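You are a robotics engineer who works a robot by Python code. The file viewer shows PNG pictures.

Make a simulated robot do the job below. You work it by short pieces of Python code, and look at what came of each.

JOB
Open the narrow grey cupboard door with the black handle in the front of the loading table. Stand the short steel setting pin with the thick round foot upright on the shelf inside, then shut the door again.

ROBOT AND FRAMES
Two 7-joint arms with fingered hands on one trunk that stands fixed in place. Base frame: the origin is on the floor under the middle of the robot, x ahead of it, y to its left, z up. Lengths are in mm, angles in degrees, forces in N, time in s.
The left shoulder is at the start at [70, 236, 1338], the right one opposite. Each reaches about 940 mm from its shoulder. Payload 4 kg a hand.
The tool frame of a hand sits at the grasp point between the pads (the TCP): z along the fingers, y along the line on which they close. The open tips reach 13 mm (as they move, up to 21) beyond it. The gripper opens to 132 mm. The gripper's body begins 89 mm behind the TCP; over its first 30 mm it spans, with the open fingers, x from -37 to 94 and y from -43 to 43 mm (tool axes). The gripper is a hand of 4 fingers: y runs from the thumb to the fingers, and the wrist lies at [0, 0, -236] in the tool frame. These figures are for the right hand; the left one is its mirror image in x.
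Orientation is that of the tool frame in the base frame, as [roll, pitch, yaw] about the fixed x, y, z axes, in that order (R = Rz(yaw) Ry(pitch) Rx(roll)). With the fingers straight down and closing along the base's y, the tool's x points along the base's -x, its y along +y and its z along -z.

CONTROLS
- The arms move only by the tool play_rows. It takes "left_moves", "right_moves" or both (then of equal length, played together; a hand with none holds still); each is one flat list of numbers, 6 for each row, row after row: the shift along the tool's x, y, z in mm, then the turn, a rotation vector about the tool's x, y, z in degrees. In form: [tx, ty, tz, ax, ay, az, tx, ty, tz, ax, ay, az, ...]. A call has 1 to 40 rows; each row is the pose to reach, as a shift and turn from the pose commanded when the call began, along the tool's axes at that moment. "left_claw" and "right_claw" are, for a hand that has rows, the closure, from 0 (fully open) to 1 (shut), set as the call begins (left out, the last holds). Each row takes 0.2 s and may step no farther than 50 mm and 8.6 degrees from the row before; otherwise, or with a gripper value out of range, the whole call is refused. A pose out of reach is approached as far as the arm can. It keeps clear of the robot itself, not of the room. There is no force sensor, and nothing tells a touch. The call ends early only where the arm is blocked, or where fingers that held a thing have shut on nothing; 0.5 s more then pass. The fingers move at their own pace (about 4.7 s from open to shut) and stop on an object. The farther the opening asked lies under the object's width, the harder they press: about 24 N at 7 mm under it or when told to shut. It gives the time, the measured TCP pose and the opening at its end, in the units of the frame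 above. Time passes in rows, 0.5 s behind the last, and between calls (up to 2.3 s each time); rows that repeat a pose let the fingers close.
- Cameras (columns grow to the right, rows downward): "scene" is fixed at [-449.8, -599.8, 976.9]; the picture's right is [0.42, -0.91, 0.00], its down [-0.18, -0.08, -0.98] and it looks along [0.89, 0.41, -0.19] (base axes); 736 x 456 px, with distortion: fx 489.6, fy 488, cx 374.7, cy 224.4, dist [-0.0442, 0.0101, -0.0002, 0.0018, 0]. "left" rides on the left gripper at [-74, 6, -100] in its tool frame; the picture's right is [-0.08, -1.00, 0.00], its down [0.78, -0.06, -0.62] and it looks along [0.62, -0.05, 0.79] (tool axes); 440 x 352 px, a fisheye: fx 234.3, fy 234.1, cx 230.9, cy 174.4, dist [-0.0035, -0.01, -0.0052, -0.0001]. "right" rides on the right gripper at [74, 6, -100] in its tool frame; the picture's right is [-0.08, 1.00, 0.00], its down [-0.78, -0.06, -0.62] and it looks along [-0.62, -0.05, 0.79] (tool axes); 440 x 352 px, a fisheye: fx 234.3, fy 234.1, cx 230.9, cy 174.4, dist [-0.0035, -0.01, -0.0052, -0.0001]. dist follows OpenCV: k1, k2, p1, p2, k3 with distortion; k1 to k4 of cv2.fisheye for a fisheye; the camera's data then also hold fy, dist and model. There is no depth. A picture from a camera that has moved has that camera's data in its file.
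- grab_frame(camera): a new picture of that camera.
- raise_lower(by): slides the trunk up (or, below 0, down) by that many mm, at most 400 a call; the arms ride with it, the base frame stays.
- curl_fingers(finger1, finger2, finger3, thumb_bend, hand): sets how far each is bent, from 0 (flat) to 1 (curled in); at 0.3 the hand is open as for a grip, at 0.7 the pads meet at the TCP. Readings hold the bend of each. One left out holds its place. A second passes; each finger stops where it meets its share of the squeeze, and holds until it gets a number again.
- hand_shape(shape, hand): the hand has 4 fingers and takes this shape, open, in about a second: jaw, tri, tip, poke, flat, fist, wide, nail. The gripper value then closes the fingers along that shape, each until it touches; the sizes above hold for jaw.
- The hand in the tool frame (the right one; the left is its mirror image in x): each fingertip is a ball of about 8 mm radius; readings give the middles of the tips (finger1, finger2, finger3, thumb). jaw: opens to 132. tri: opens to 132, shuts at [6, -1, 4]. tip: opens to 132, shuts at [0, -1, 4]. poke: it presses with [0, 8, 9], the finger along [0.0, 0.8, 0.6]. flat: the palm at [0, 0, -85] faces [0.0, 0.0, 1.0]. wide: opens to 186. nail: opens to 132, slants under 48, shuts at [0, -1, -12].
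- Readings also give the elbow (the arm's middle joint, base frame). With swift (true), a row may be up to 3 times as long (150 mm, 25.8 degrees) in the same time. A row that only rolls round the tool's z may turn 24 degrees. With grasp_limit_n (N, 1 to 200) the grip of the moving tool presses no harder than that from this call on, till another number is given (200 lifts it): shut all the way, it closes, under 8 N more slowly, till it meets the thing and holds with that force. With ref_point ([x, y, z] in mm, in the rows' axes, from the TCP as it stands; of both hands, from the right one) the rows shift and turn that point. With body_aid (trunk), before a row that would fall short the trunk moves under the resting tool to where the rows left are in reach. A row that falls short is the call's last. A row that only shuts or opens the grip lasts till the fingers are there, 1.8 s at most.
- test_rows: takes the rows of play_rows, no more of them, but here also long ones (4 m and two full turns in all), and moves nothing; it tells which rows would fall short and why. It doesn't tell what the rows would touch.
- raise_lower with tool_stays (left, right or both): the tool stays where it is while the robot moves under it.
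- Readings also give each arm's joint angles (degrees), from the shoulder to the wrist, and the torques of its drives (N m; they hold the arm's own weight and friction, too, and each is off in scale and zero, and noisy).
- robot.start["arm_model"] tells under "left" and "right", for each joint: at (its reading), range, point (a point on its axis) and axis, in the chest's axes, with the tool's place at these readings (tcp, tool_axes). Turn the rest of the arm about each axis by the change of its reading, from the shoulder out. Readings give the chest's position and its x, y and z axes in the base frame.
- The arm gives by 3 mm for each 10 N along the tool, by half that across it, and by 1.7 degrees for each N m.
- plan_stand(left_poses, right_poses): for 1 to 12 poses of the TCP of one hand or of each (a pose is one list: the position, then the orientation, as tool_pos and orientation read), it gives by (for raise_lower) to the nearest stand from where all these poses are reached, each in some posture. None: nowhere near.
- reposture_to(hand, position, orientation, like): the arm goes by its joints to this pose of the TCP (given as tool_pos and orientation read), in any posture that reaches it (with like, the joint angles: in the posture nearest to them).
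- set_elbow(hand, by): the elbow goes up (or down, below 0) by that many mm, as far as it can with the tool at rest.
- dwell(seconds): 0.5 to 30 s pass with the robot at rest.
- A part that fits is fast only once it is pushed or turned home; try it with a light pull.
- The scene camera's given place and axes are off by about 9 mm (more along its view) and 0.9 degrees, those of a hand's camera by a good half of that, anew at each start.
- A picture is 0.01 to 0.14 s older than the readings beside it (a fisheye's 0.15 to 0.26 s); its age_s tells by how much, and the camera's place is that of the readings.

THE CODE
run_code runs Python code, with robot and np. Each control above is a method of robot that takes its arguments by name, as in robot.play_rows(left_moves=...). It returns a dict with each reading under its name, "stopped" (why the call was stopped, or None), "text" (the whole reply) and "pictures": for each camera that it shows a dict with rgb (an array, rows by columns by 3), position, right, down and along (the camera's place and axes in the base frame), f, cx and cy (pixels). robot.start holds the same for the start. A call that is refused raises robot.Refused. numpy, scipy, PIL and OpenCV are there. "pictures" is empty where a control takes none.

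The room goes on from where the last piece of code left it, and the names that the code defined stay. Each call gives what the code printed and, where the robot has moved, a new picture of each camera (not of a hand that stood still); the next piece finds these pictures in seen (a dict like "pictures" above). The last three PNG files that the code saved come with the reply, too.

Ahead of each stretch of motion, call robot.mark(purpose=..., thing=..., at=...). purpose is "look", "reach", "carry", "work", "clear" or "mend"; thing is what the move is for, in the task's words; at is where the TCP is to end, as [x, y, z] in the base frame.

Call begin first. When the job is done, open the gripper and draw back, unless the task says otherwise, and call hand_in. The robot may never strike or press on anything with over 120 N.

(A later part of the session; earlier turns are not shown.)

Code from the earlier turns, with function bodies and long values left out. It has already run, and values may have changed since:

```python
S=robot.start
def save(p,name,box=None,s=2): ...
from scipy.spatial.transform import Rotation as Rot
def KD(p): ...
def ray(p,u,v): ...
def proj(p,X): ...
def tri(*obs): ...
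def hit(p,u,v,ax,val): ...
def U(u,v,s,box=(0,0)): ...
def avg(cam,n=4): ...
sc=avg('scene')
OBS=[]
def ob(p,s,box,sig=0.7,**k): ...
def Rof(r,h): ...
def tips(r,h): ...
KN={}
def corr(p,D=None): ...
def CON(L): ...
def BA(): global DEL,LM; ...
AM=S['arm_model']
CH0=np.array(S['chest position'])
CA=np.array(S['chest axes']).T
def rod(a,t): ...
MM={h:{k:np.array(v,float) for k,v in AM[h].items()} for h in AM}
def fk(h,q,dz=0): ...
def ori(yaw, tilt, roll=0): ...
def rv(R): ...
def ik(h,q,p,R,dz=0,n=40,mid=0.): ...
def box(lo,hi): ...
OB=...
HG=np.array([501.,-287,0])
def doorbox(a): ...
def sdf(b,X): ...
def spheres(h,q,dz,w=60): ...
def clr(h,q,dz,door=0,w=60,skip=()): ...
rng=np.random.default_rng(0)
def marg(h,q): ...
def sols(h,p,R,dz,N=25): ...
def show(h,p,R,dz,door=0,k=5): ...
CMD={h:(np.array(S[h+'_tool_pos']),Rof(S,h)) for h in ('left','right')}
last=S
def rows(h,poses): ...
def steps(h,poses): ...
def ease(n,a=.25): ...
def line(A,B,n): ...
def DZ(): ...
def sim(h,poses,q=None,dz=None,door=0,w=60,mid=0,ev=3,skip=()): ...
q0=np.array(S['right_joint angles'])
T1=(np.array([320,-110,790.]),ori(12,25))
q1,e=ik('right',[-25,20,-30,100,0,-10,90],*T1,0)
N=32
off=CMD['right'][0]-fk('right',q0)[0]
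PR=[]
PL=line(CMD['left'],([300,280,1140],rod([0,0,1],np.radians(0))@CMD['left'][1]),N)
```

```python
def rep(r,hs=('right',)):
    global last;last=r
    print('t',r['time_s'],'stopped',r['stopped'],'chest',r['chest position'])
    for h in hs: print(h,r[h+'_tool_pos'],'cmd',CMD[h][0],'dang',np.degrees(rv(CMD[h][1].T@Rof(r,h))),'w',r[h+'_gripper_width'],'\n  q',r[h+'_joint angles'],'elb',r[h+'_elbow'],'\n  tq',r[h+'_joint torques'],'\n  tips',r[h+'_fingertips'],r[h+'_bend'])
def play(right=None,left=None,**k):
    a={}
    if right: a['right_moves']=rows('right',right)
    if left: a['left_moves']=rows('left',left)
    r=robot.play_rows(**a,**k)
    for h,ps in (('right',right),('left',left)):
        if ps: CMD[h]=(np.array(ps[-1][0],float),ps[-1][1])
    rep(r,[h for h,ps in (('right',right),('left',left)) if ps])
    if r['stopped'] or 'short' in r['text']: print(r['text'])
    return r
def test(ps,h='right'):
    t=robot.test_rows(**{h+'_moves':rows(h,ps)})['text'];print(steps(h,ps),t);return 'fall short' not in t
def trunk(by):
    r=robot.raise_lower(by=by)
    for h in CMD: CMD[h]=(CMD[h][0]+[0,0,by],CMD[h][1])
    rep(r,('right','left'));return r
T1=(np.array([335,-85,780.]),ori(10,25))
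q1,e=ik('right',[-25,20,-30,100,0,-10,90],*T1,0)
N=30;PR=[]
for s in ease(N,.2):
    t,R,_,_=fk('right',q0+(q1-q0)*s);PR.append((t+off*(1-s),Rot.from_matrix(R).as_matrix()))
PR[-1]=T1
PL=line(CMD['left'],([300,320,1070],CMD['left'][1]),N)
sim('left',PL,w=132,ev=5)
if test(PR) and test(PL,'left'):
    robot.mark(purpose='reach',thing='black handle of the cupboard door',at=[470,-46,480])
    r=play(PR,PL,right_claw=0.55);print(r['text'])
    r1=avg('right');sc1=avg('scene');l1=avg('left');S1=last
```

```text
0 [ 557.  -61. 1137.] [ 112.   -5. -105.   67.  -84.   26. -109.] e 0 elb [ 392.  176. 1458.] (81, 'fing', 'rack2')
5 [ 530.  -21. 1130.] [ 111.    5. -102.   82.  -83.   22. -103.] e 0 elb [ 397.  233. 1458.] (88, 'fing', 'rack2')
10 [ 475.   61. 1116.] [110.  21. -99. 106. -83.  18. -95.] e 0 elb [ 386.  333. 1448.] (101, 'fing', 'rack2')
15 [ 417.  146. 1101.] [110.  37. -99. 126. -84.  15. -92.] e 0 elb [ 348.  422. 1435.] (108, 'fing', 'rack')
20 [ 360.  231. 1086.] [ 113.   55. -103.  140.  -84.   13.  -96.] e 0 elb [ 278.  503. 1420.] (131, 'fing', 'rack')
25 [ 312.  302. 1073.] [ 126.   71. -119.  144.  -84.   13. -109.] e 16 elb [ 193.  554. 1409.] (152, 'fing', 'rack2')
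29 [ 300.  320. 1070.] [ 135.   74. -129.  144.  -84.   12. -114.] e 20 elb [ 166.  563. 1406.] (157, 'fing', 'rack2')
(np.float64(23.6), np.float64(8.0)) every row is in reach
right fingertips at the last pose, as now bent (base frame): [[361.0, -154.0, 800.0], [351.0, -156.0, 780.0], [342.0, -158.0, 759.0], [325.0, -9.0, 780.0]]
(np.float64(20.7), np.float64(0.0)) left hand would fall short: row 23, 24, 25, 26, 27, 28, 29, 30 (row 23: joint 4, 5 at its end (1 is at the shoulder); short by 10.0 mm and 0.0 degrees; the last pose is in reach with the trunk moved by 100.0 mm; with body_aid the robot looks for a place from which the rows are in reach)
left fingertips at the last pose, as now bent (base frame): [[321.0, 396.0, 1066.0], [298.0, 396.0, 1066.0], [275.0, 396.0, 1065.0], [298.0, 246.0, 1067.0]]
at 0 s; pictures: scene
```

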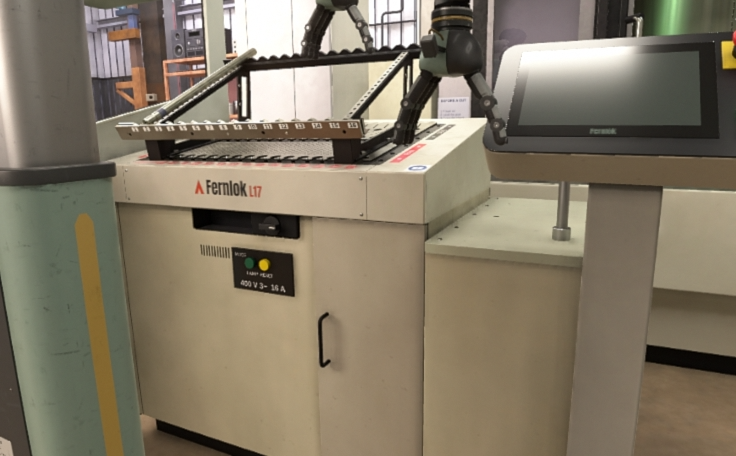

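```python
def bez(pts,s):
    P=[np.array(p,float) for p in pts]
    while len(P)>1: P=[a+(b-a)*s for a,b in zip(P,P[1:])]
    return P[0]
PL=[(bez([CMD['left'][0],[400,30,1130],[330,130,1000]],s),rod([0,0,1],np.radians(128*s))@CMD['left'][1]) for s in ease(N)]
ql=sim('left',PL,w=132,ev=3)
print([clr('left',ql,d,w=132) for d in (0,-100,-200,-300,-400,-500)])
test(PL,'left')
print(robot.test_rows(right_moves=rows('right',PR),left_moves=rows('left',PL))['text'])
```

```text
0 [ 557.  -61. 1138.] [ 112.   -5. -105.   67.  -84.   26. -109.] e 0 elb [ 391.  176. 1458.] (82, 'fing', 'rack2')
3 [ 543.  -53. 1137.] [ 111.   -2. -103.   73.  -84.   24. -100.] e 0 elb [ 394.  194. 1458.] (91, 'fing', 'rack2')
6 [ 514.  -35. 1133.] [ 111.    4. -100.   84.  -84.   22.  -81.] e 0 elb [ 397.  227. 1458.] (97, 'thumb', 'rack2')
9 [ 477.  -10. 1124.] [110.  10. -97.  97. -84.  19. -57.] e 0 elb [ 398.  265. 1452.] (97, 'thumb', 'rack2')
12 [ 443.   15. 1111.] [108.  15. -95. 108. -84.  16. -34.] e 0 elb [ 397.  297. 1442.] (94, 'thumb', 'rack2')
15 [ 412.   41. 1093.] [106.  20. -94. 118. -84.  14. -12.] e 0 elb [ 395.  324. 1427.] (88, 'thumb', 'rack2')
18 [ 384.   66. 1071.] [103.  24. -94. 126. -84.  10.   8.] e 0 elb [ 391.  349. 1409.] (73, 'thumb', 'rack')
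21 [ 360.   92. 1045.] [100.  28. -96. 132. -83.   6.  28.] e 0 elb [ 386.  373. 1389.] (67, 'thumb', 'rack')
24 [ 341.  115. 1019.] [ 97.  32. -98. 137. -83.   0.  43.] e 0 elb [ 379.  392. 1369.] (74, 'thumb', 'rack2')
27 [ 332.  128. 1003.] [  95.   34. -100.  139.  -82.   -3.   51.] e 0 elb [ 375.  403. 1357.] (83, 'thumb', 'rack2')
29 [ 330.  130. 1000.] [  94.   34. -100.  139.  -82.   -4.   52.] e 0 elb [ 374.  405. 1354.] (85, 'thumb', 'rack2')
[(85, 'thumb', 'rack2'), (84, 'thumb', 'rack2'), (79, 'thumb', 'band'), (71, 'up', 'rack2'), (50, 'up', 'rack2'), (48, 'up', 'band')]
(np.float64(15.4), np.float64(5.7)) every row is in reach
left fingertips at the last pose, as now bent (base frame): [[255.0, 104.0, 996.0], [270.0, 86.0, 996.0], [284.0, 68.0, 996.0], [388.0, 178.0, 997.0]]
every row is in reach
left fingertips at the last pose, as now bent (base frame): [[255.0, 104.0, 996.0], [270.0, 86.0, 996.0], [284.0, 68.0, 996.0], [388.0, 178.0, 997.0]]
right fingertips at the last pose, as now bent (base frame): [[361.0, -154.0, 800.0], [351.0, -156.0, 780.0], [342.0, -158.0, 759.0], [325.0, -9.0, 780.0]]
at 0 s; pictures: scene
```

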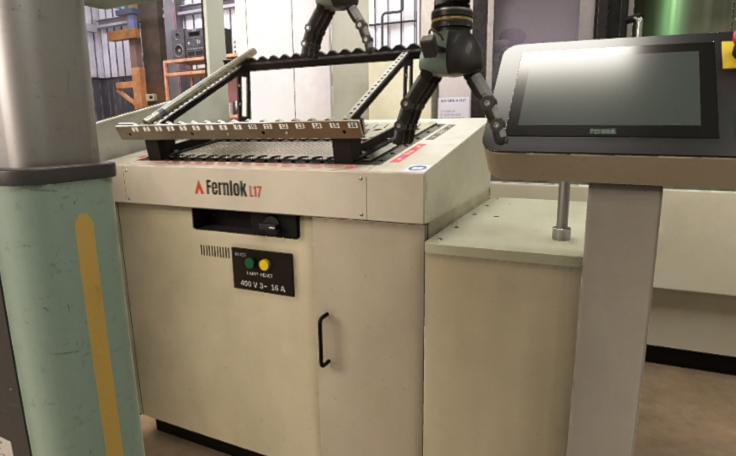

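```python
robot.mark(purpose='reach',thing='black handle of the cupboard door',at=[470,-46,480])
r=play(PR,PL,right_claw=0.55)
r1=avg('right');sc1=avg('scene');l1=avg('left');S1=last
```

```text
t 7.2 stopped None chest [1.1, -0.1, 1337.5]
right [333.5, -84.6, 782.2] cmd [335. -85. 780.] dang [ 0.4 -0.1  0. ] w 59.1 
  q [-49.1, -9.6, -9.4, 106.8, -4.3, 4.6, 73.0] elb [-166.9, -172.4, 1089.2] 
  tq [-5.38, -1.63, -2.78, 7.18, -0.74, 1.22, -0.01] 
  tips [[23.0, 36.9, 5.1], [0.7, 36.8, 4.9], [-23.4, 36.6, 3.8], [0.1, -38.3, 2.9]] [0.52, 0.52, 0.52, 0.51]
left [327.2, 132.1, 1000.8] cmd [ 330.  130. 1000.] dang [-0.2  0.1  0.3] w 131.7 
  q [108.8, 30.6, -116.0, 140.2, -67.2, -1.7, 53.2] elb [371.8, 387.4, 1425.0] 
  tq [15.99, -1.3, 3.25, 1.51, -0.09, -0.42, 0.16] 
  tips [[-22.8, 74.2, 4.8], [0.3, 74.5, 5.0], [23.4, 74.8, 4.7], [0.1, -75.0, 4.0]] [0.3, 0.3, 0.3, 0.3]
at 7 s; pictures: scene, right, left
```

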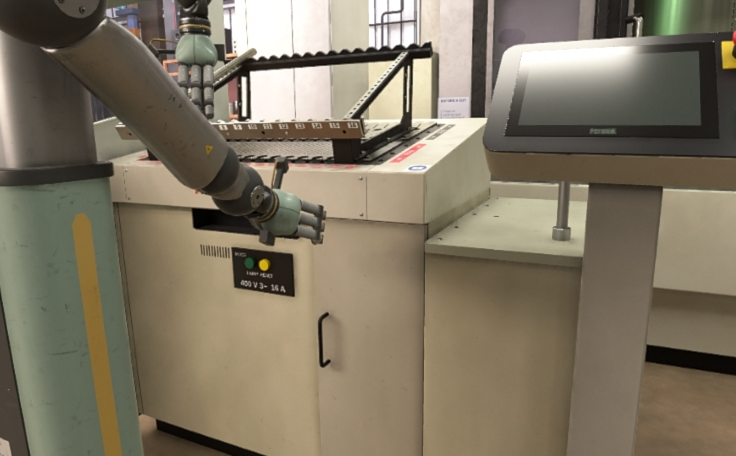

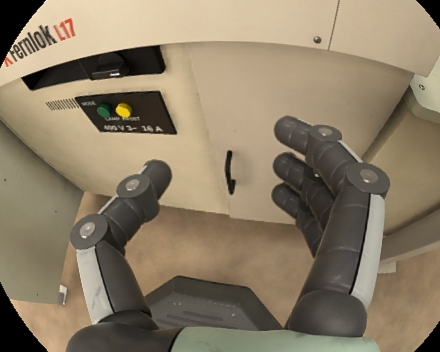

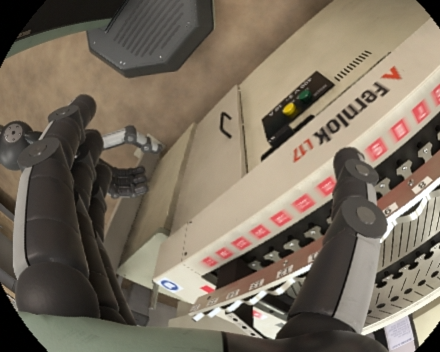

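```python
save(sc1,'a.png',(180,120,360,270),6)
save(r1,'b.png',(0,0,440,260),4)
save(l1,'c.png',(100,50,360,330),5)
```

```text
at 7 s; pictures: a.png, b.png, c.png
```

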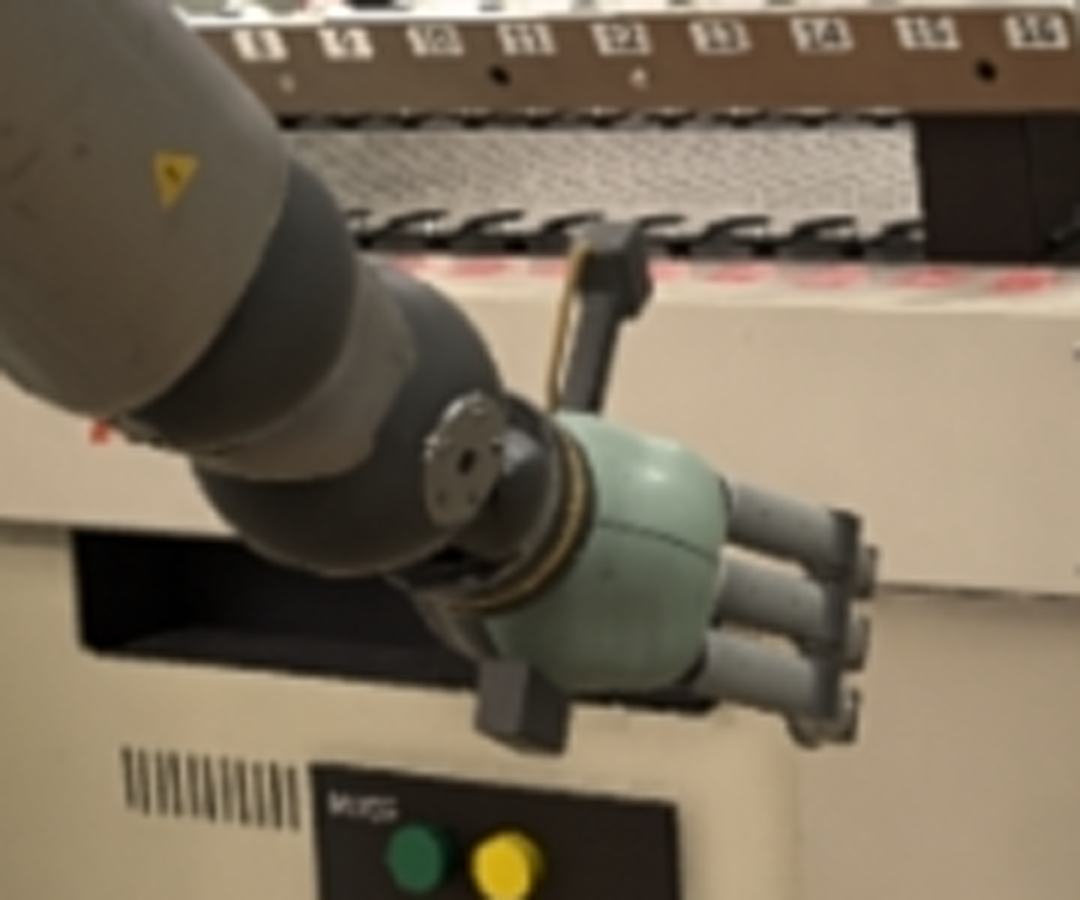

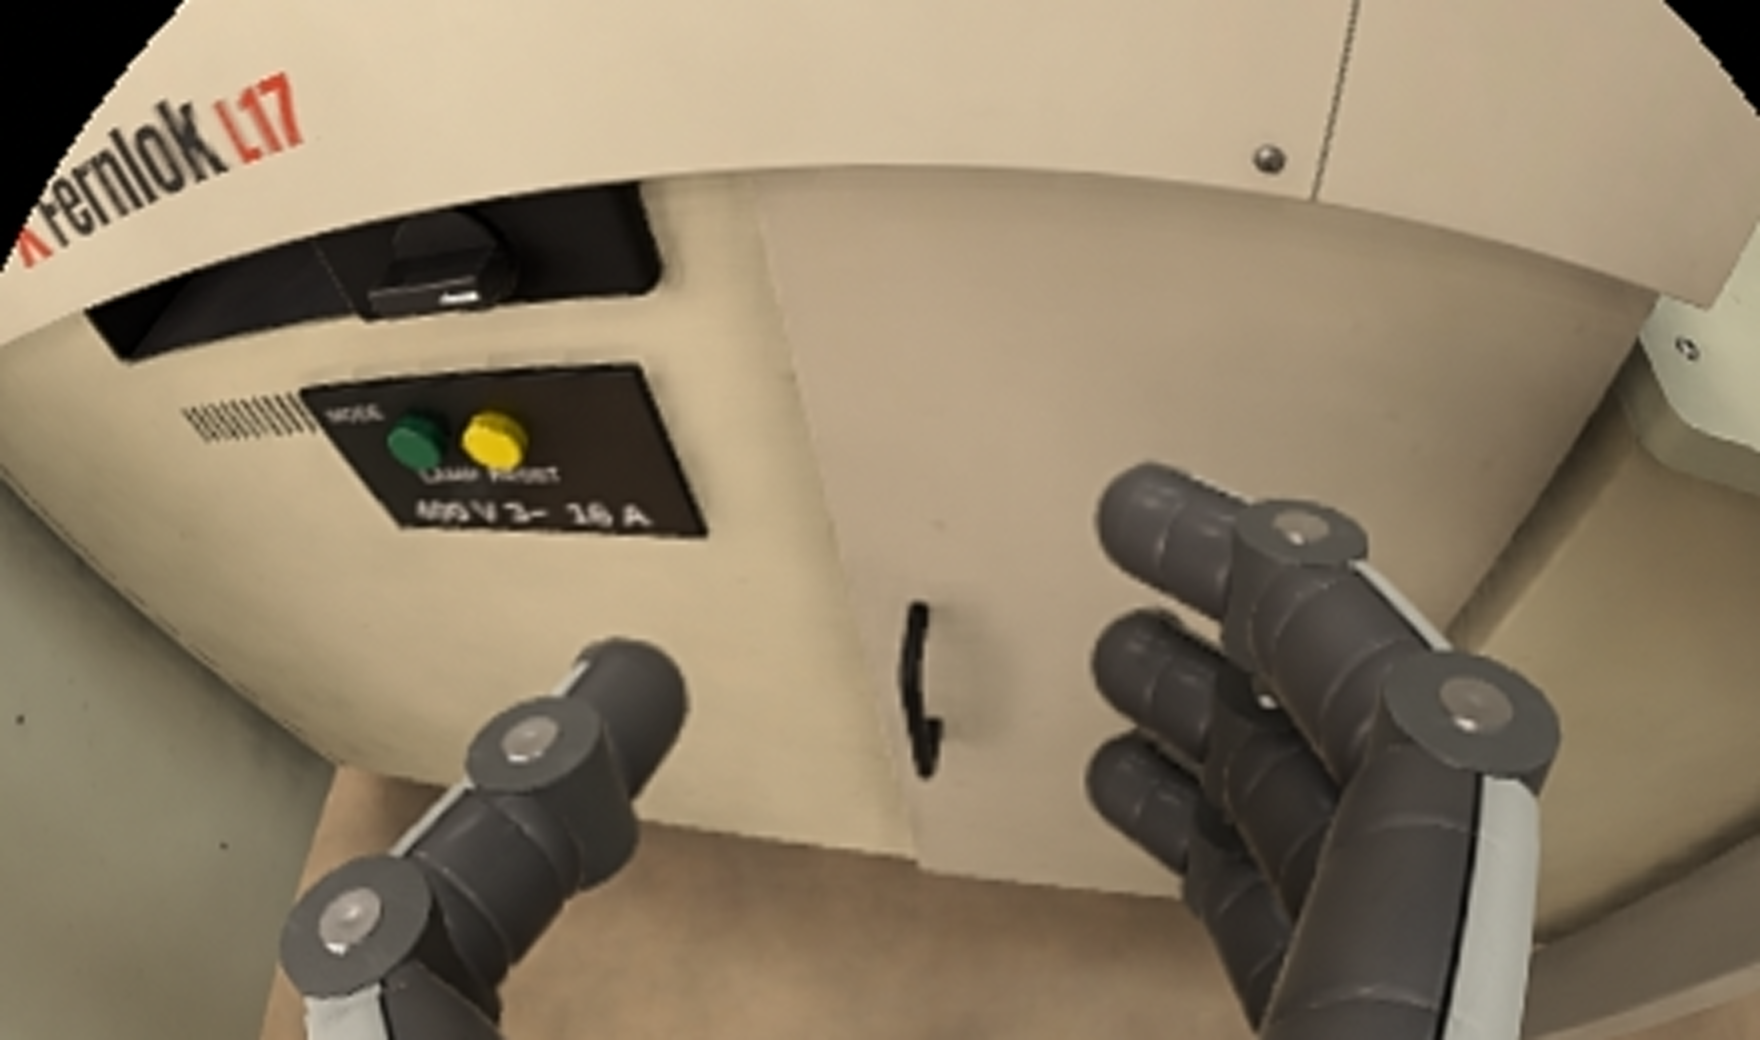

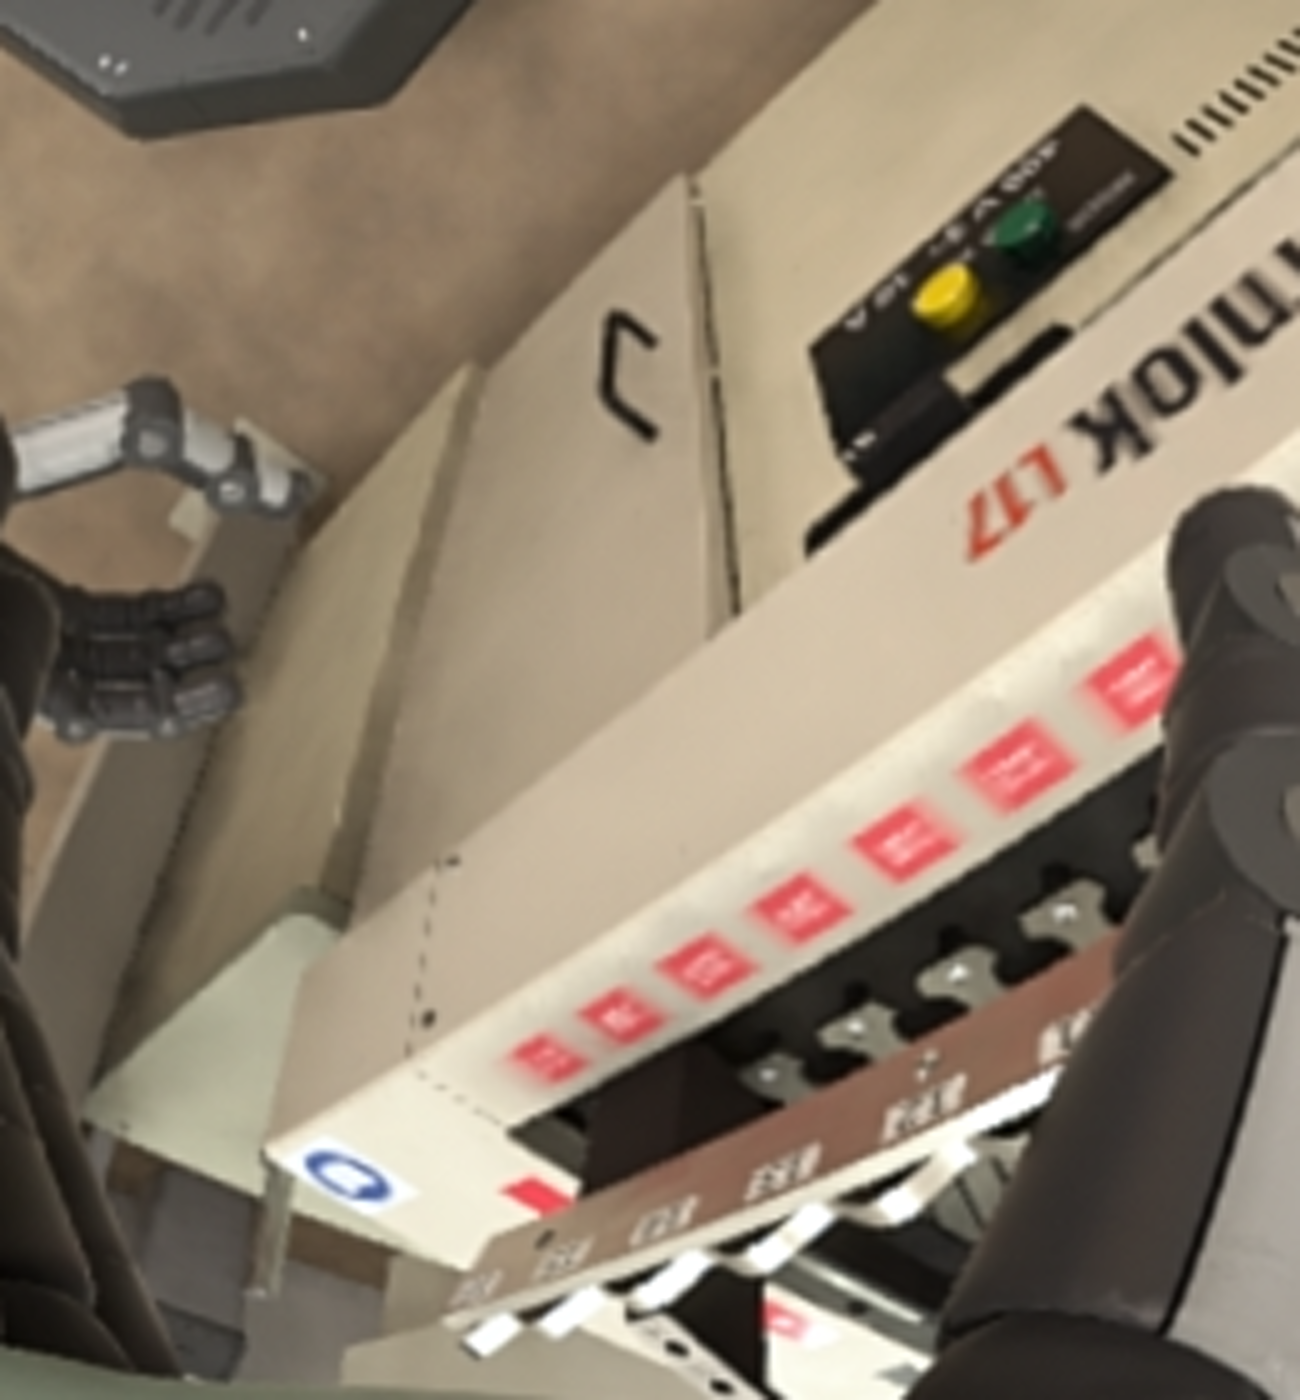

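```python
ob(r1,4,(0,0),pLR=(708,537),pLL=(400,527),pUR=(640,364),pUL=(300,390),s1=(1687,348),bandR=(1713,308),b1=(1269,158),hT=(918,608),hL=(935,723),seam=(1315,200),dBL=(917,868))
ob(l1,5,(100,50),pLR=(808,346),pLL=(1084,103),pUL=(1172,175),hT=(653,436),hL=(654,342),b1=(452,861),b2=(429,1018),blue=(347,1179),r16=(547,1060),topc=(266,1150),redL=(524,1177),redR=(501,1192),dBL=(684,174),bandR=(302,972))
ob(sc,5,(170,150),pUL=(307,485),b1=(957,322),b2=(954,142),seam=(983,346))
ob(sc,4,(270,200),hT=(231,456),hL=(238,644))
OBS[:]=[o for o in OBS if o[1]!='dTL']
def CON(L):
    r=[]
    for a,b in [('s1','s2'),('s2','s3'),('s3','s4'),('s4','s5'),('s3','h1'),('h1','h2'),('s1','lowc'),('pLR','pLL'),('seam','bandR'),('redL','redR'),('pUL','pUR')]: r.append((L[a][2]-L[b][2])/1.)
    for a,b in [('pLR','pUR'),('topc','bandR'),('hT','hL'),('b1','b2'),('pLL','pUL')]: r+=list((L[a][:2]-L[b][:2])/1.)
    return r
for i,t in enumerate(tips(S1,'right')): KN['rt%d_1'%i]=t
ob(r1,4,(0,0),2,rt0_1=(1150,517),rt1_1=(1140,660),rt2_1=(1130,780),rt3_1=(635,695))
ob(l1,5,(100,50),2,rt0_1=(215,692),rt1_1=(208,648),rt2_1=(203,602),rt3_1=(287,492))
for n in BA(): print(n,LM[n],end='; ')
C,R1,L1=corr(sc),corr(r1),corr(l1)
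print('\npin top',hit(L1,*U(263,1293,5,(100,50)),1,LM['foot'][1]))
o,d=ray(C,*U(522,708,6,(180,120)));Rt=Rof(S1,'right');o=Rt.T@(o-S1['right_tool_pos']);d=Rt.T@d
print('box',[o+d*(y-o[1])/d[1] for y in (-20,0,20,40)])
print('bar',tri((C,*U(200,487,4,(270,200))),(L1,*U(606,390,5,(100,50))),(R1,*U(911,680,4))),tri((C,*U(207,655,4,(270,200))),(L1,*U(613,320,5,(100,50))),(R1,*U(924,765,4))))
print('door right edge',[hit(L1,*U(u,v,5,(100,50)),0,LM['dBL'][0]) for u,v in [(485,375),(400,720),(352,900)]])
print('door left edge',[hit(L1,*U(u,v,5,(100,50)),1,LM['dBL'][1]) for u,v in [(708,600),(733,600)]])
```

```text
right {'rt0': (0.7, -2.1), 'rt1': (0.2, -1.8), 'rt2': (1.1, -1.3), 'rt3': (-2.0, -1.4)}
scene {'rt2': (0.2, 1.2), 'lt0': (1.4, 0.5)}
left {'topc': (-1.3, 0.2), 'lt3': (2.2, -0.2), 'lt0': (-2.5, -0.6), 'lt1': (-2.5, 0.2), 'lt2': (-2.9, 0.9)}
right {'rt0_1': (2.0, -0.0), 'rt1_1': (1.9, -0.7), 'rt2_1': (1.5, 1.4)}
left {'rt3_1': (-2.5, 0.9)}
{'scene': [-0.27, 4.01, 12.9, -0.26, 0.23, 0.69], 'right': [6.54, -1.43, -4.88, 0.16, 0.14, -0.33], 'left': [6.02, 5.24, 8.56, -0.3, 0.33, -0.15]}
b1 [ 478.2 -148.4  787.6]; b2 [ 478.3 -148.4  864.6]; bandR [ 480.6 -286.7  777.8]; bez [ 330.2 -464.9  955. ]; blue [ 512.3 -261.3  886.6]; dBL [498.5 -12.1 119. ]; foot [ 601.  -541.6  752.4]; h1 [ 817.9 -369.3  740.3]; h2 [1037.4 -368.3  740.4]; hB [465.9 -46.7 424.5]; hL [497.8 -46.1 420.3]; hT [497.8 -46.  540.9]; k1 [ 569.6 -154.8  895.5]; k2 [ 638.7 -154.6  907.8]; l16 [ 499.2 -121.1  974. ]; logo [ 333.3 -601.9  961.5]; lowc [ 473.1 -292.2  740.3]; pLL [512.  238.2 563.9]; pLR [512.6  53.3 563.9]; pUL [512.5 237.9 673.2]; pUR [513.1  52.9 673.3]; r16 [ 507.3 -111.1  886.1]; redL [ 554.5 -182.9  893.4]; redR [ 556.  -206.   893.4]; rh [502.9 -99.  960.2]; s1 [ 510.5 -312.6  740.4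]; s2 [ 641.1 -312.5  740.4]; s3 [ 821.3 -312.   740.4]; s4 [ 981.  -312.   740.3]; s5 [1133.4 -313.7  740.3]; seam [ 477.7 -161.3  778.1]; topc [ 481.2 -286.7  878.6]; 
pin top [ 603.  -541.6  863.2]
box [array([-39.5, -20. , -84.2]), array([ -47.4,    0. , -124.4]), array([ -55.2,   20. , -164.5]), array([ -63.1,   40. , -204.7])]
bar (array([463.3, -46.1, 534.2]), [0.1, 1.2, 1.1]) (array([465.4, -46.2, 430.4]), [1.8, 2.0, 2.4])
door right edge [array([ 498.5, -287.3,  100.4]), array([ 498.5, -277.1,  585. ]), array([ 498.5, -286.1,  720.1])]
door left edge [array([497. , -12.1, 722.5]), array([512.2, -12.1, 709. ])]
at 7 s; pictures: none, as the robot has not moved
```

```python
HG=np.array([499.,-285,0]);BAR=np.array([463.,-46,481])
def barat(a): return HG+rod([0,0,1],np.radians(a))@(BAR-HG)
def hp(a,yaw,back=-8,tilt=12):
    R=ori(yaw,tilt);return (barat(a)-back*R[:,2],R)
_sp=spheres
def spheres(h,q,dz,w=60):
    X,r,n=_sp(h,q,dz,w);t,R,_,_=fk(h,q,dz)
    return np.vstack([X,t+R@[-50 if h=='right' else 50,0,-128]]),np.r_[r,22],n+['box']
for dz in (-230,-290):
    print(dz)
    A=(CMD['right'][0]+[0,0,dz],CMD['right'][1])
    q=sim('right',line(A,hp(0,8),8),dz=dz,ev=4,skip=('fing','thumb'))
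    an=88*ease(20)
    q=sim('right',[hp(a,8+a*.7) for a in an],q,dz,door=an,skip=('fing','thumb'))
    print(clr('left',last['left_joint angles'],dz,w=132))
```

```text
-230
0 [341. -83. 547.] [-47. -10.  -9. 105.  -4.   5.  73.] e 0 elb [-160. -171.  853.] (196, 'cam', 'door')
4 [425. -58. 503.] [-29. -12.  -8.  82.  -3.  18.  73.] e 0 elb [ -69. -159.  797.] (126, 'cam', 'door')
7 [471. -45. 479.] [-18. -13.  -6.  67.  -3.  28.  73.] e 0 elb [  -7. -154.  777.] (89, 'hand', 'door')
0 [468. -45. 479.] [-19. -13.  -7.  67.  -3.  28.  73.] e 0 elb [  -9. -156.  777.] (89, 'hand', 'door')
3 [432. -53. 479.] [-23.  -7.  -8.  72.  -8.  27.  75.] e 0 elb [ -38. -188.  779.] (89, 'hand', 'door')
6 [367. -83. 479.] [-29.   5. -10.  77. -17.  28.  78.] e 0 elb [ -72. -259.  790.] (90, 'hand', 'door')
9 [ 313. -133.  479.] [-31.  18. -11.  78. -26.  35.  80.] e 0 elb [ -76. -337.  807.] (89, 'hand', 'door')
12 [ 277. -197.  479.] [-28.  32. -15.  72. -36.  45.  79.] e 0 elb [ -44. -411.  828.] (88, 'hand', 'door')
15 [ 261. -266.  479.] [-15.  43. -30.  58. -44.  59.  74.] e 0 elb [  30. -463.  846.] (86, 'hand', 'door')
18 [ 261. -303.  479.] [ -1.  47. -50.  47. -46.  71.  72.] e 0 elb [  85. -474.  853.] (84, 'hand', 'door')
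19 [ 262. -305.  479.] [ -0.  47. -51.  46. -45.  72.  72.] e 0 elb [  88. -474.  854.] (84, 'hand', 'door')
(82, 'thumb', 'band')
-290
0 [341. -83. 490.] [-48. -10.  -9. 105.  -4.   5.  73.] e 0 elb [-161. -171.  794.] (196, 'cam', 'door')
4 [425. -58. 483.] [-34. -13.  -9.  92.  -3.  12.  72.] e 0 elb [ -92. -155.  749.] (126, 'cam', 'door')
7 [471. -45. 479.] [-26. -14.  -8.  83.  -3.  18.  72.] e 0 elb [ -47. -148.  731.] (89, 'hand', 'door')
0 [468. -45. 479.] [-26. -14.  -8.  84.  -3.  18.  72.] e 0 elb [ -49. -150.  731.] (89, 'hand', 'door')
3 [432. -53. 479.] [-30.  -8.  -9.  88.  -8.  17.  74.] e 0 elb [ -77. -184.  735.] (89, 'hand', 'door')
6 [367. -83. 479.] [-36.   4.  -8.  93. -18.  20.  79.] e 0 elb [-110. -259.  750.] (90, 'hand', 'door')
9 [ 313. -133.  479.] [-39.  18.  -5.  93. -27.  27.  83.] e 0 elb [-115. -341.  771.] (89, 'hand', 'door')
12 [ 277. -197.  479.] [-38.  32.  -5.  88. -37.  37.  84.] e 0 elb [ -87. -419.  795.] (88, 'hand', 'door')
15 [ 261. -266.  479.] [-29.  46. -13.  76. -46.  51.  79.] e 0 elb [ -23. -481.  818.] (86, 'hand', 'door')
18 [ 261. -303.  479.] [-18.  53. -25.  67. -52.  60.  74.] e 0 elb [  28. -504.  828.] (84, 'hand', 'door')
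19 [ 262. -305.  479.] [-17.  53. -27.  66. -52.  60.  74.] e 0 elb [  32. -505.  829.] (84, 'hand', 'door')
(84, 'thumb', 'band')
at 7 s; pictures: none, as the robot has not moved
```

```python
robot.mark(purpose='reach',thing='black handle of the cupboard door',at=[471,-45,479])
r=trunk(-270)
r2=avg('right');l2=avg('left');S2=last
save(r2,'a.png',s=3.5);save(l2,'b.png',s=3.5)
print(proj(corr(r2),[LM['hT'],LM['hL'],LM['dBL']])*3.5+1.25,proj(corr(l2),[LM['hT'],LM['hL'],LM['dBL']])*3.5+1.25)
```

```text
t 8.3 stopped None chest [1.6, 0.5, 1302.1]
right [333.6, -83.5, 747.4] cmd [335. -85. 510.] dang [ 0.4 -0.1  0. ] w 59.1 
  q [-49.2, -9.8, -9.2, 106.9, -4.5, 4.6, 72.8] elb [-169.5, -174.1, 1055.3] 
  tq [-4.99, -2.41, -2.68, 6.96, -0.68, 1.08, -0.04] 
  tips [[23.0, 36.9, 5.1], [0.7, 36.8, 4.9], [-23.4, 36.6, 3.8], [0.1, -38.3, 2.9]] [0.52, 0.52, 0.52, 0.51]
left [327.8, 131.4, 965.2] cmd [330. 130. 730.] dang [-0.2  0.1  0.3] w 131.7 
  q [108.9, 30.5, -116.1, 140.3, -67.1, -1.7, 53.4] elb [369.0, 387.6, 1390.9] 
  tq [15.09, -0.86, 3.11, 1.31, 0.08, -0.49, 0.1] 
  tips [[-22.8, 74.2, 4.8], [0.3, 74.5, 5.0], [23.4, 74.8, 4.7], [0.1, -75.0, 4.0]] [0.3, 0.3, 0.3, 0.3]
[[797.1 491.6]
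 [813.3 606.6]
 [798.1 747.7]] [[810.2 499.3]
 [810.1 428.8]
 [829.9 301.6]]
at 8 s; pictures: scene, right, left, a.png, b.png
```

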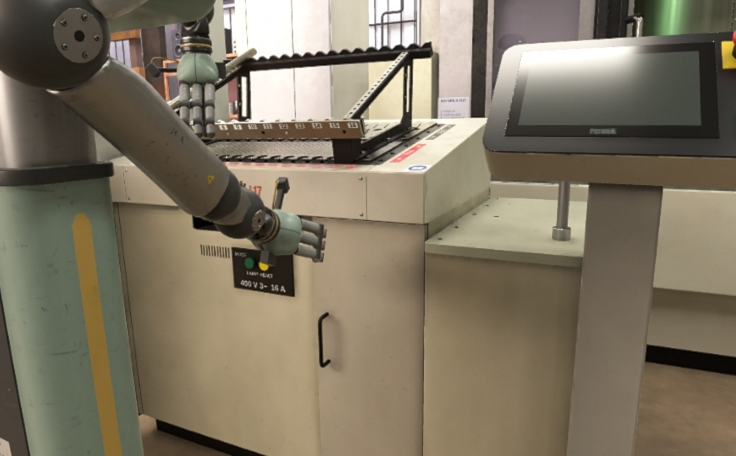

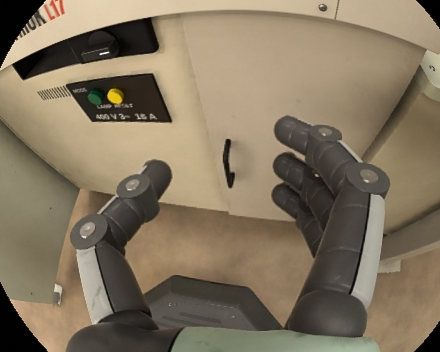

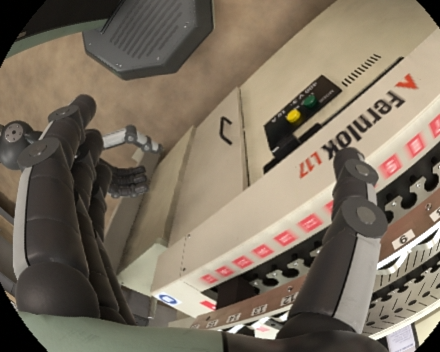

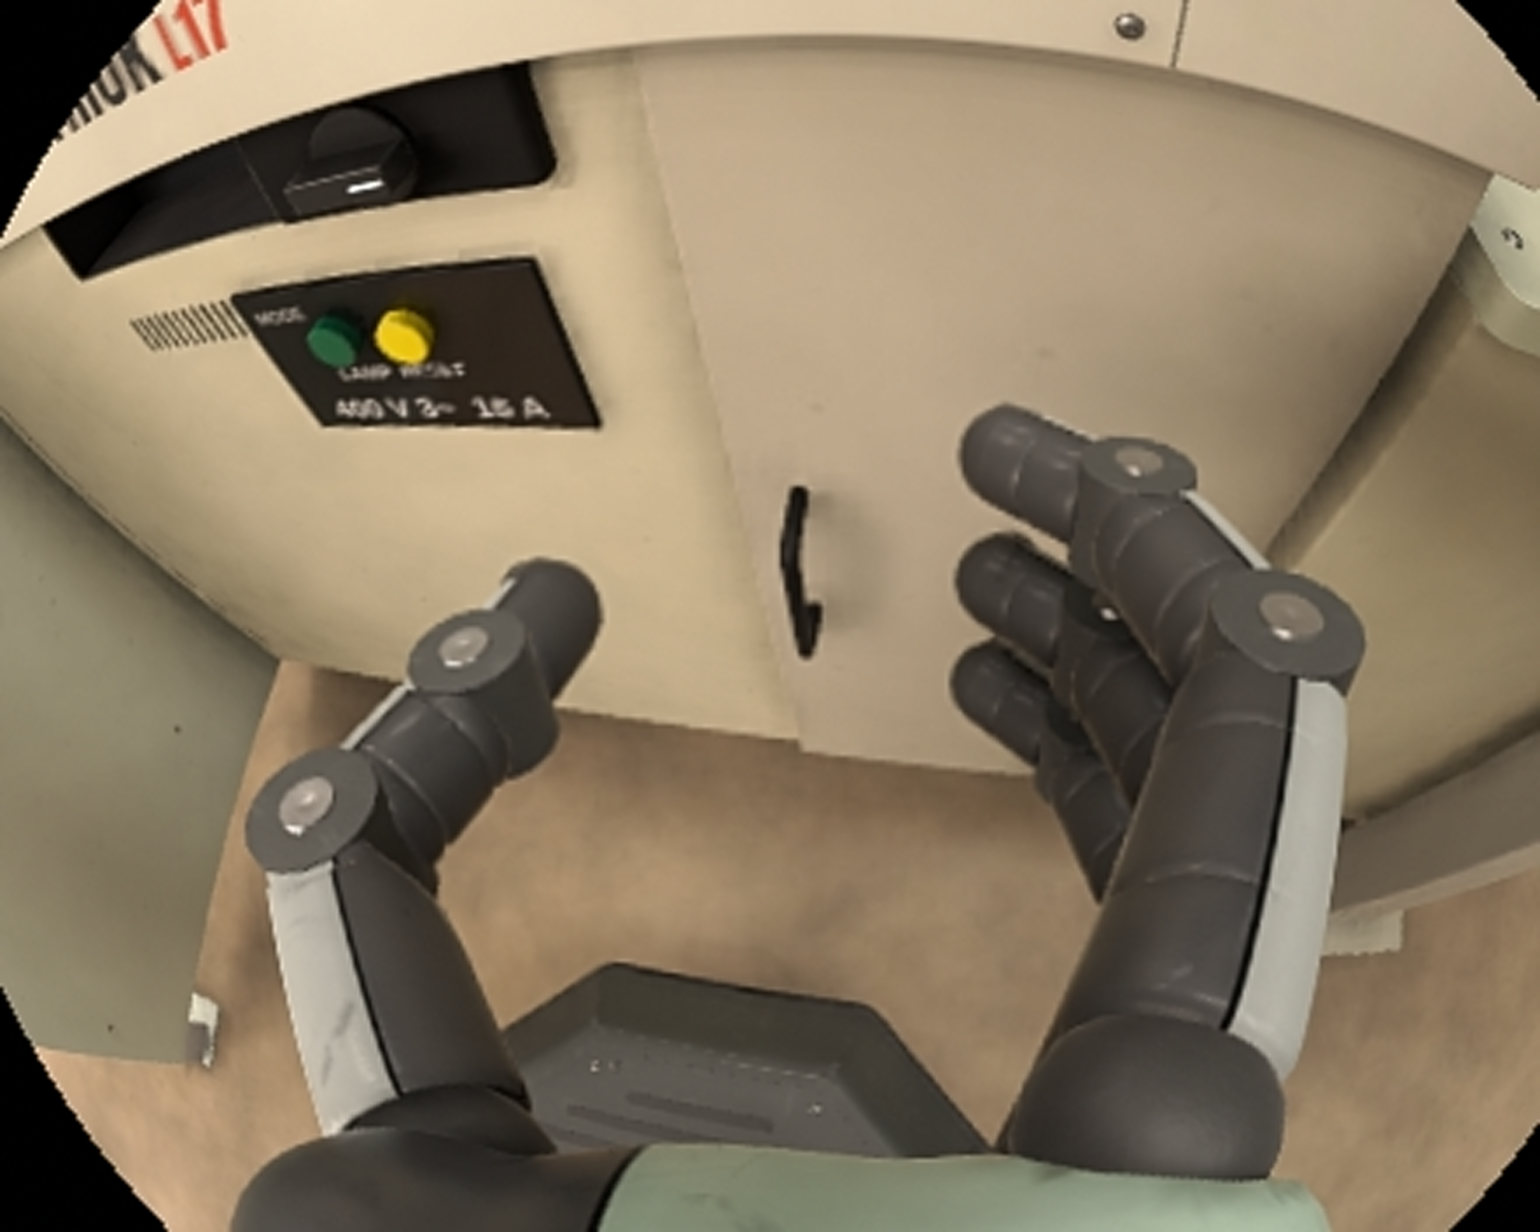

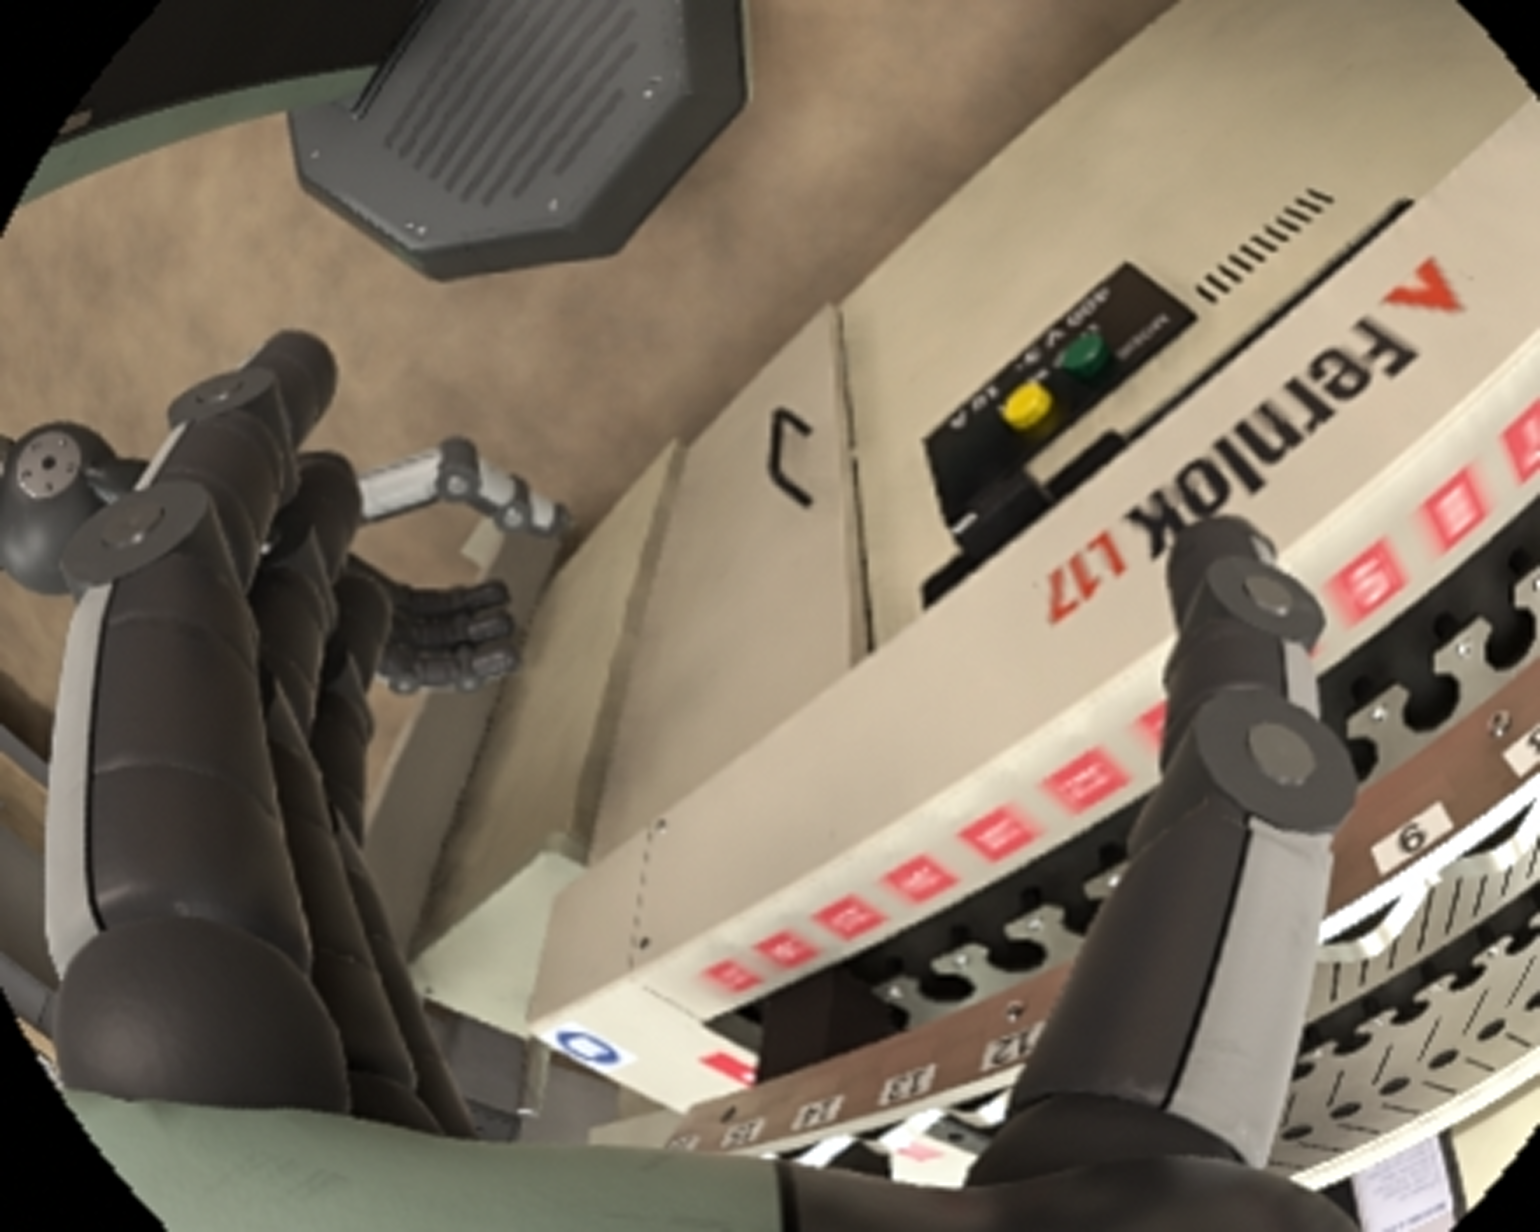

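```python
print(r['text'])
for h in CMD: CMD[h]=(CMD[h][0]+[0,0,235],CMD[h][1])
```

```text
time_s: 8.3
left_tool_pos: [327.8, 131.4, 965.2]
left_orientation: [179.8, -0.1, -52.2]
left_gripper_width: 131.7
left_shape: jaw
left_bend: [0.3, 0.3, 0.3, 0.3]
left_fingertips: [[-22.8, 74.2, 4.8], [0.3, 74.5, 5.0], [23.4, 74.8, 4.7], [0.1, -75.0, 4.0]]
left_joint angles: [108.9, 30.5, -116.1, 140.3, -67.1, -1.7, 53.4]
left_joint torques: [15.09, -0.86, 3.11, 1.31, 0.08, -0.49, 0.1]
left_elbow: [369.0, 387.6, 1390.9]
right_tool_pos: [333.6, -83.5, 747.4]
right_orientation: [-179.6, -64.9, 10.0]
right_gripper_width: 59.1
right_shape: jaw
right_bend: [0.52, 0.52, 0.52, 0.51]
right_fingertips: [[23.0, 36.9, 5.1], [0.7, 36.8, 4.9], [-23.4, 36.6, 3.8], [0.1, -38.3, 2.9]]
right_joint angles: [-49.2, -9.8, -9.2, 106.9, -4.5, 4.6, 72.8]
right_joint torques: [-4.99, -2.41, -2.68, 6.96, -0.68, 1.08, -0.04]
right_elbow: [-169.5, -174.1, 1055.3]
right hand out of reach, approached as far as the arm can: row 1 (row 1: the arm would meet the robot's body; short by 234.0 mm and 0.0 degrees)
trunk travel left (down, up): [-781.0, 159.0]
chest position: [1.6, 0.5, 1302.1]
chest axes: [[1.0, 0.0, -0.0011], [0.0, 1.0, -0.0005], [0.0011, 0.0005, 1.0]]
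at 8 s; pictures: none, as the robot has not moved
```

```python
OB['column']=box([-280,-112,0],[-73,112,930])
Rg=ori(8,12);pg=hp(0,8)[0];pre=pg-70*Rg[:,2]
dz=DZ();print(dz,pre)
q=np.array(last['right_joint angles'])
for k in (0,8,16,24,32):
    qq,e=ik('right',q+np.array([0,1,-.3,0,.9,0,.6])*k,pre+[0,0,235],Rg,dz)
    q2,e2=ik('right',qq,pg,Rg,dz-235)
    print(qq,e,fk('right',qq,dz)[2][3],clr('right',qq,dz-235),q2,clr('right',q2,dz-235,skip=('fing','thumb')))
```

```text
-35.30000000000018 [402.9 -54.4 493.9]
[-34.4 -12.3  -9.   87.1  -4.2  22.7  72. ] 0.003156099868082292 [ -95.8 -157.1 1005.5] (-17, 'up', 'column') [-23.4 -13.7  -7.4  78.2  -3.1  20.8  72.3] (-9, 'up', 'column')
[-33.5  -8.2 -14.6  87.1   3.2  22.7  76.8] 0.022283841525011765 [ -94.3 -178.3  999.9] (3, 'fore', 'column') [-22.8 -10.2 -13.   78.2   3.4  20.8  77.3] (6, 'up', 'column')
[-32.2  -4.4 -20.   86.9  10.4  22.3  81.4] 0.0002314258333564978 [ -89.8 -198.6  994.4] (20, 'fore', 'column') [-21.8  -6.9 -18.3  78.    9.8  20.4  82.2] (22, 'up', 'column')
[-30.6  -0.9 -25.3  86.6  17.1  21.5  85.9] 0.012071305474236129 [ -83.  -217.3  989.2] (33, 'fore', 'column') [-20.5  -3.8 -23.5  77.6  15.9  19.6  86.8] (39, 'up', 'column')
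[-28.8   2.3 -30.4  86.1  23.5  20.4  90. ] 0.11448415769149417 [ -74.2 -234.2  984.6] (45, 'fore', 'column') [-18.9  -1.  -28.6  77.2  21.6  18.6  91.1] (55, 'up', 'column')
at 8 s; pictures: none, as the robot has not moved
```

```python
def eul(R): return [float(a) for a in Rot.from_matrix(R).as_euler('xyz',degrees=True)]
qq,e=ik('right',q+np.array([0,1,-.3,0,.9,0,.6])*38,pre+[0,0,235],Rg,dz)
robot.mark(purpose='reach',thing='black handle of the cupboard door',at=[471,-45,479])
r=robot.reposture_to(hand='right',position=[float(a) for a in pre+[0,0,235]],orientation=eul(Rg),like=[float(a) for a in qq])
CMD['right']=(pre+[0,0,235],Rg);rep(r)
def trunk(by):
    z0=last['trunk travel left (down, up)'][1]
    r=robot.raise_lower(by=by);d=z0-r['trunk travel left (down, up)'][1]
    for h in CMD: CMD[h]=(CMD[h][0]+[0,0,d],CMD[h][1])
    rep(r,('right','left'))
    if abs(d-by)>3: print(r['text'])
    return r
if r['right_elbow'][1]<-215 and not r['stopped']:
    r=trunk(-235)
    r3=avg('right');l3=avg('left');S3=last
    save(r3,'a.png',s=3.5);save(l3,'b.png',s=3.5)
    print(proj(corr(r3),[LM['hT'],LM['hL'],LM['dBL'],BAR])*3.5+1.25,proj(corr(l3),[LM['hT'],LM['hL'],LM['dBL'],BAR])*3.5+1.25)
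```

```text
t 9.8 stopped None chest [2.3, 0.9, 1302.3]
right [402.8, -54.8, 729.2] cmd [402.9 -54.4 728.9] dang [-0.1 -0.1  0.3] w 59.1 
  q [-27.5, 4.8, -34.4, 86.1, 28.4, 19.3, 93.4] elb [-66.8, -247.9, 984.6] 
  tq [-2.02, -2.05, -1.47, 7.62, 0.15, 1.23, -0.1] 
  tips [[23.0, 36.9, 5.1], [0.7, 36.8, 4.9], [-23.4, 36.6, 3.8], [0.1, -38.3, 2.9]] [0.52, 0.52, 0.52, 0.51]
t 13.2 stopped None chest [1.1, 1.1, 1067.1]
right [403.2, -54.1, 495.4] cmd [402.9 -54.4 493.9] dang [-0.1 -0.2  0.3] w 59.1 
  q [-27.4, 4.9, -34.6, 86.1, 28.6, 19.2, 93.5] elb [-67.0, -248.9, 748.2] 
  tq [-1.24, -2.21, -1.6, 7.0, 0.16, 1.4, 0.02] 
  tips [[23.0, 36.9, 5.1], [0.7, 36.8, 4.9], [-23.4, 36.6, 3.8], [0.1, -38.3, 2.9]] [0.52, 0.52, 0.52, 0.51]
left [326.7, 132.8, 730.2] cmd [330. 130. 730.] dang [-0.2  0.1  0.3] w 131.7 
  q [109.0, 30.6, -116.2, 140.4, -67.1, -1.7, 53.4] elb [369.4, 388.2, 1155.4] 
  tq [15.34, -0.74, 3.2, 1.25, 0.06, -0.5, 0.05] 
  tips [[-22.8, 74.2, 4.8], [0.3, 74.5, 5.0], [23.4, 74.8, 4.7], [0.1, -75.0, 4.0]] [0.3, 0.3, 0.3, 0.3]
[[778.  130.3]
 [817.3 525.2]
 [795.4 881.3]
 [779.9 438.3]] [[806.7 736.3]
 [807.1 594.4]
 [833.2 375.7]
 [760.2 627.1]]
at 13 s; pictures: scene, right, left, a.png, b.png
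```

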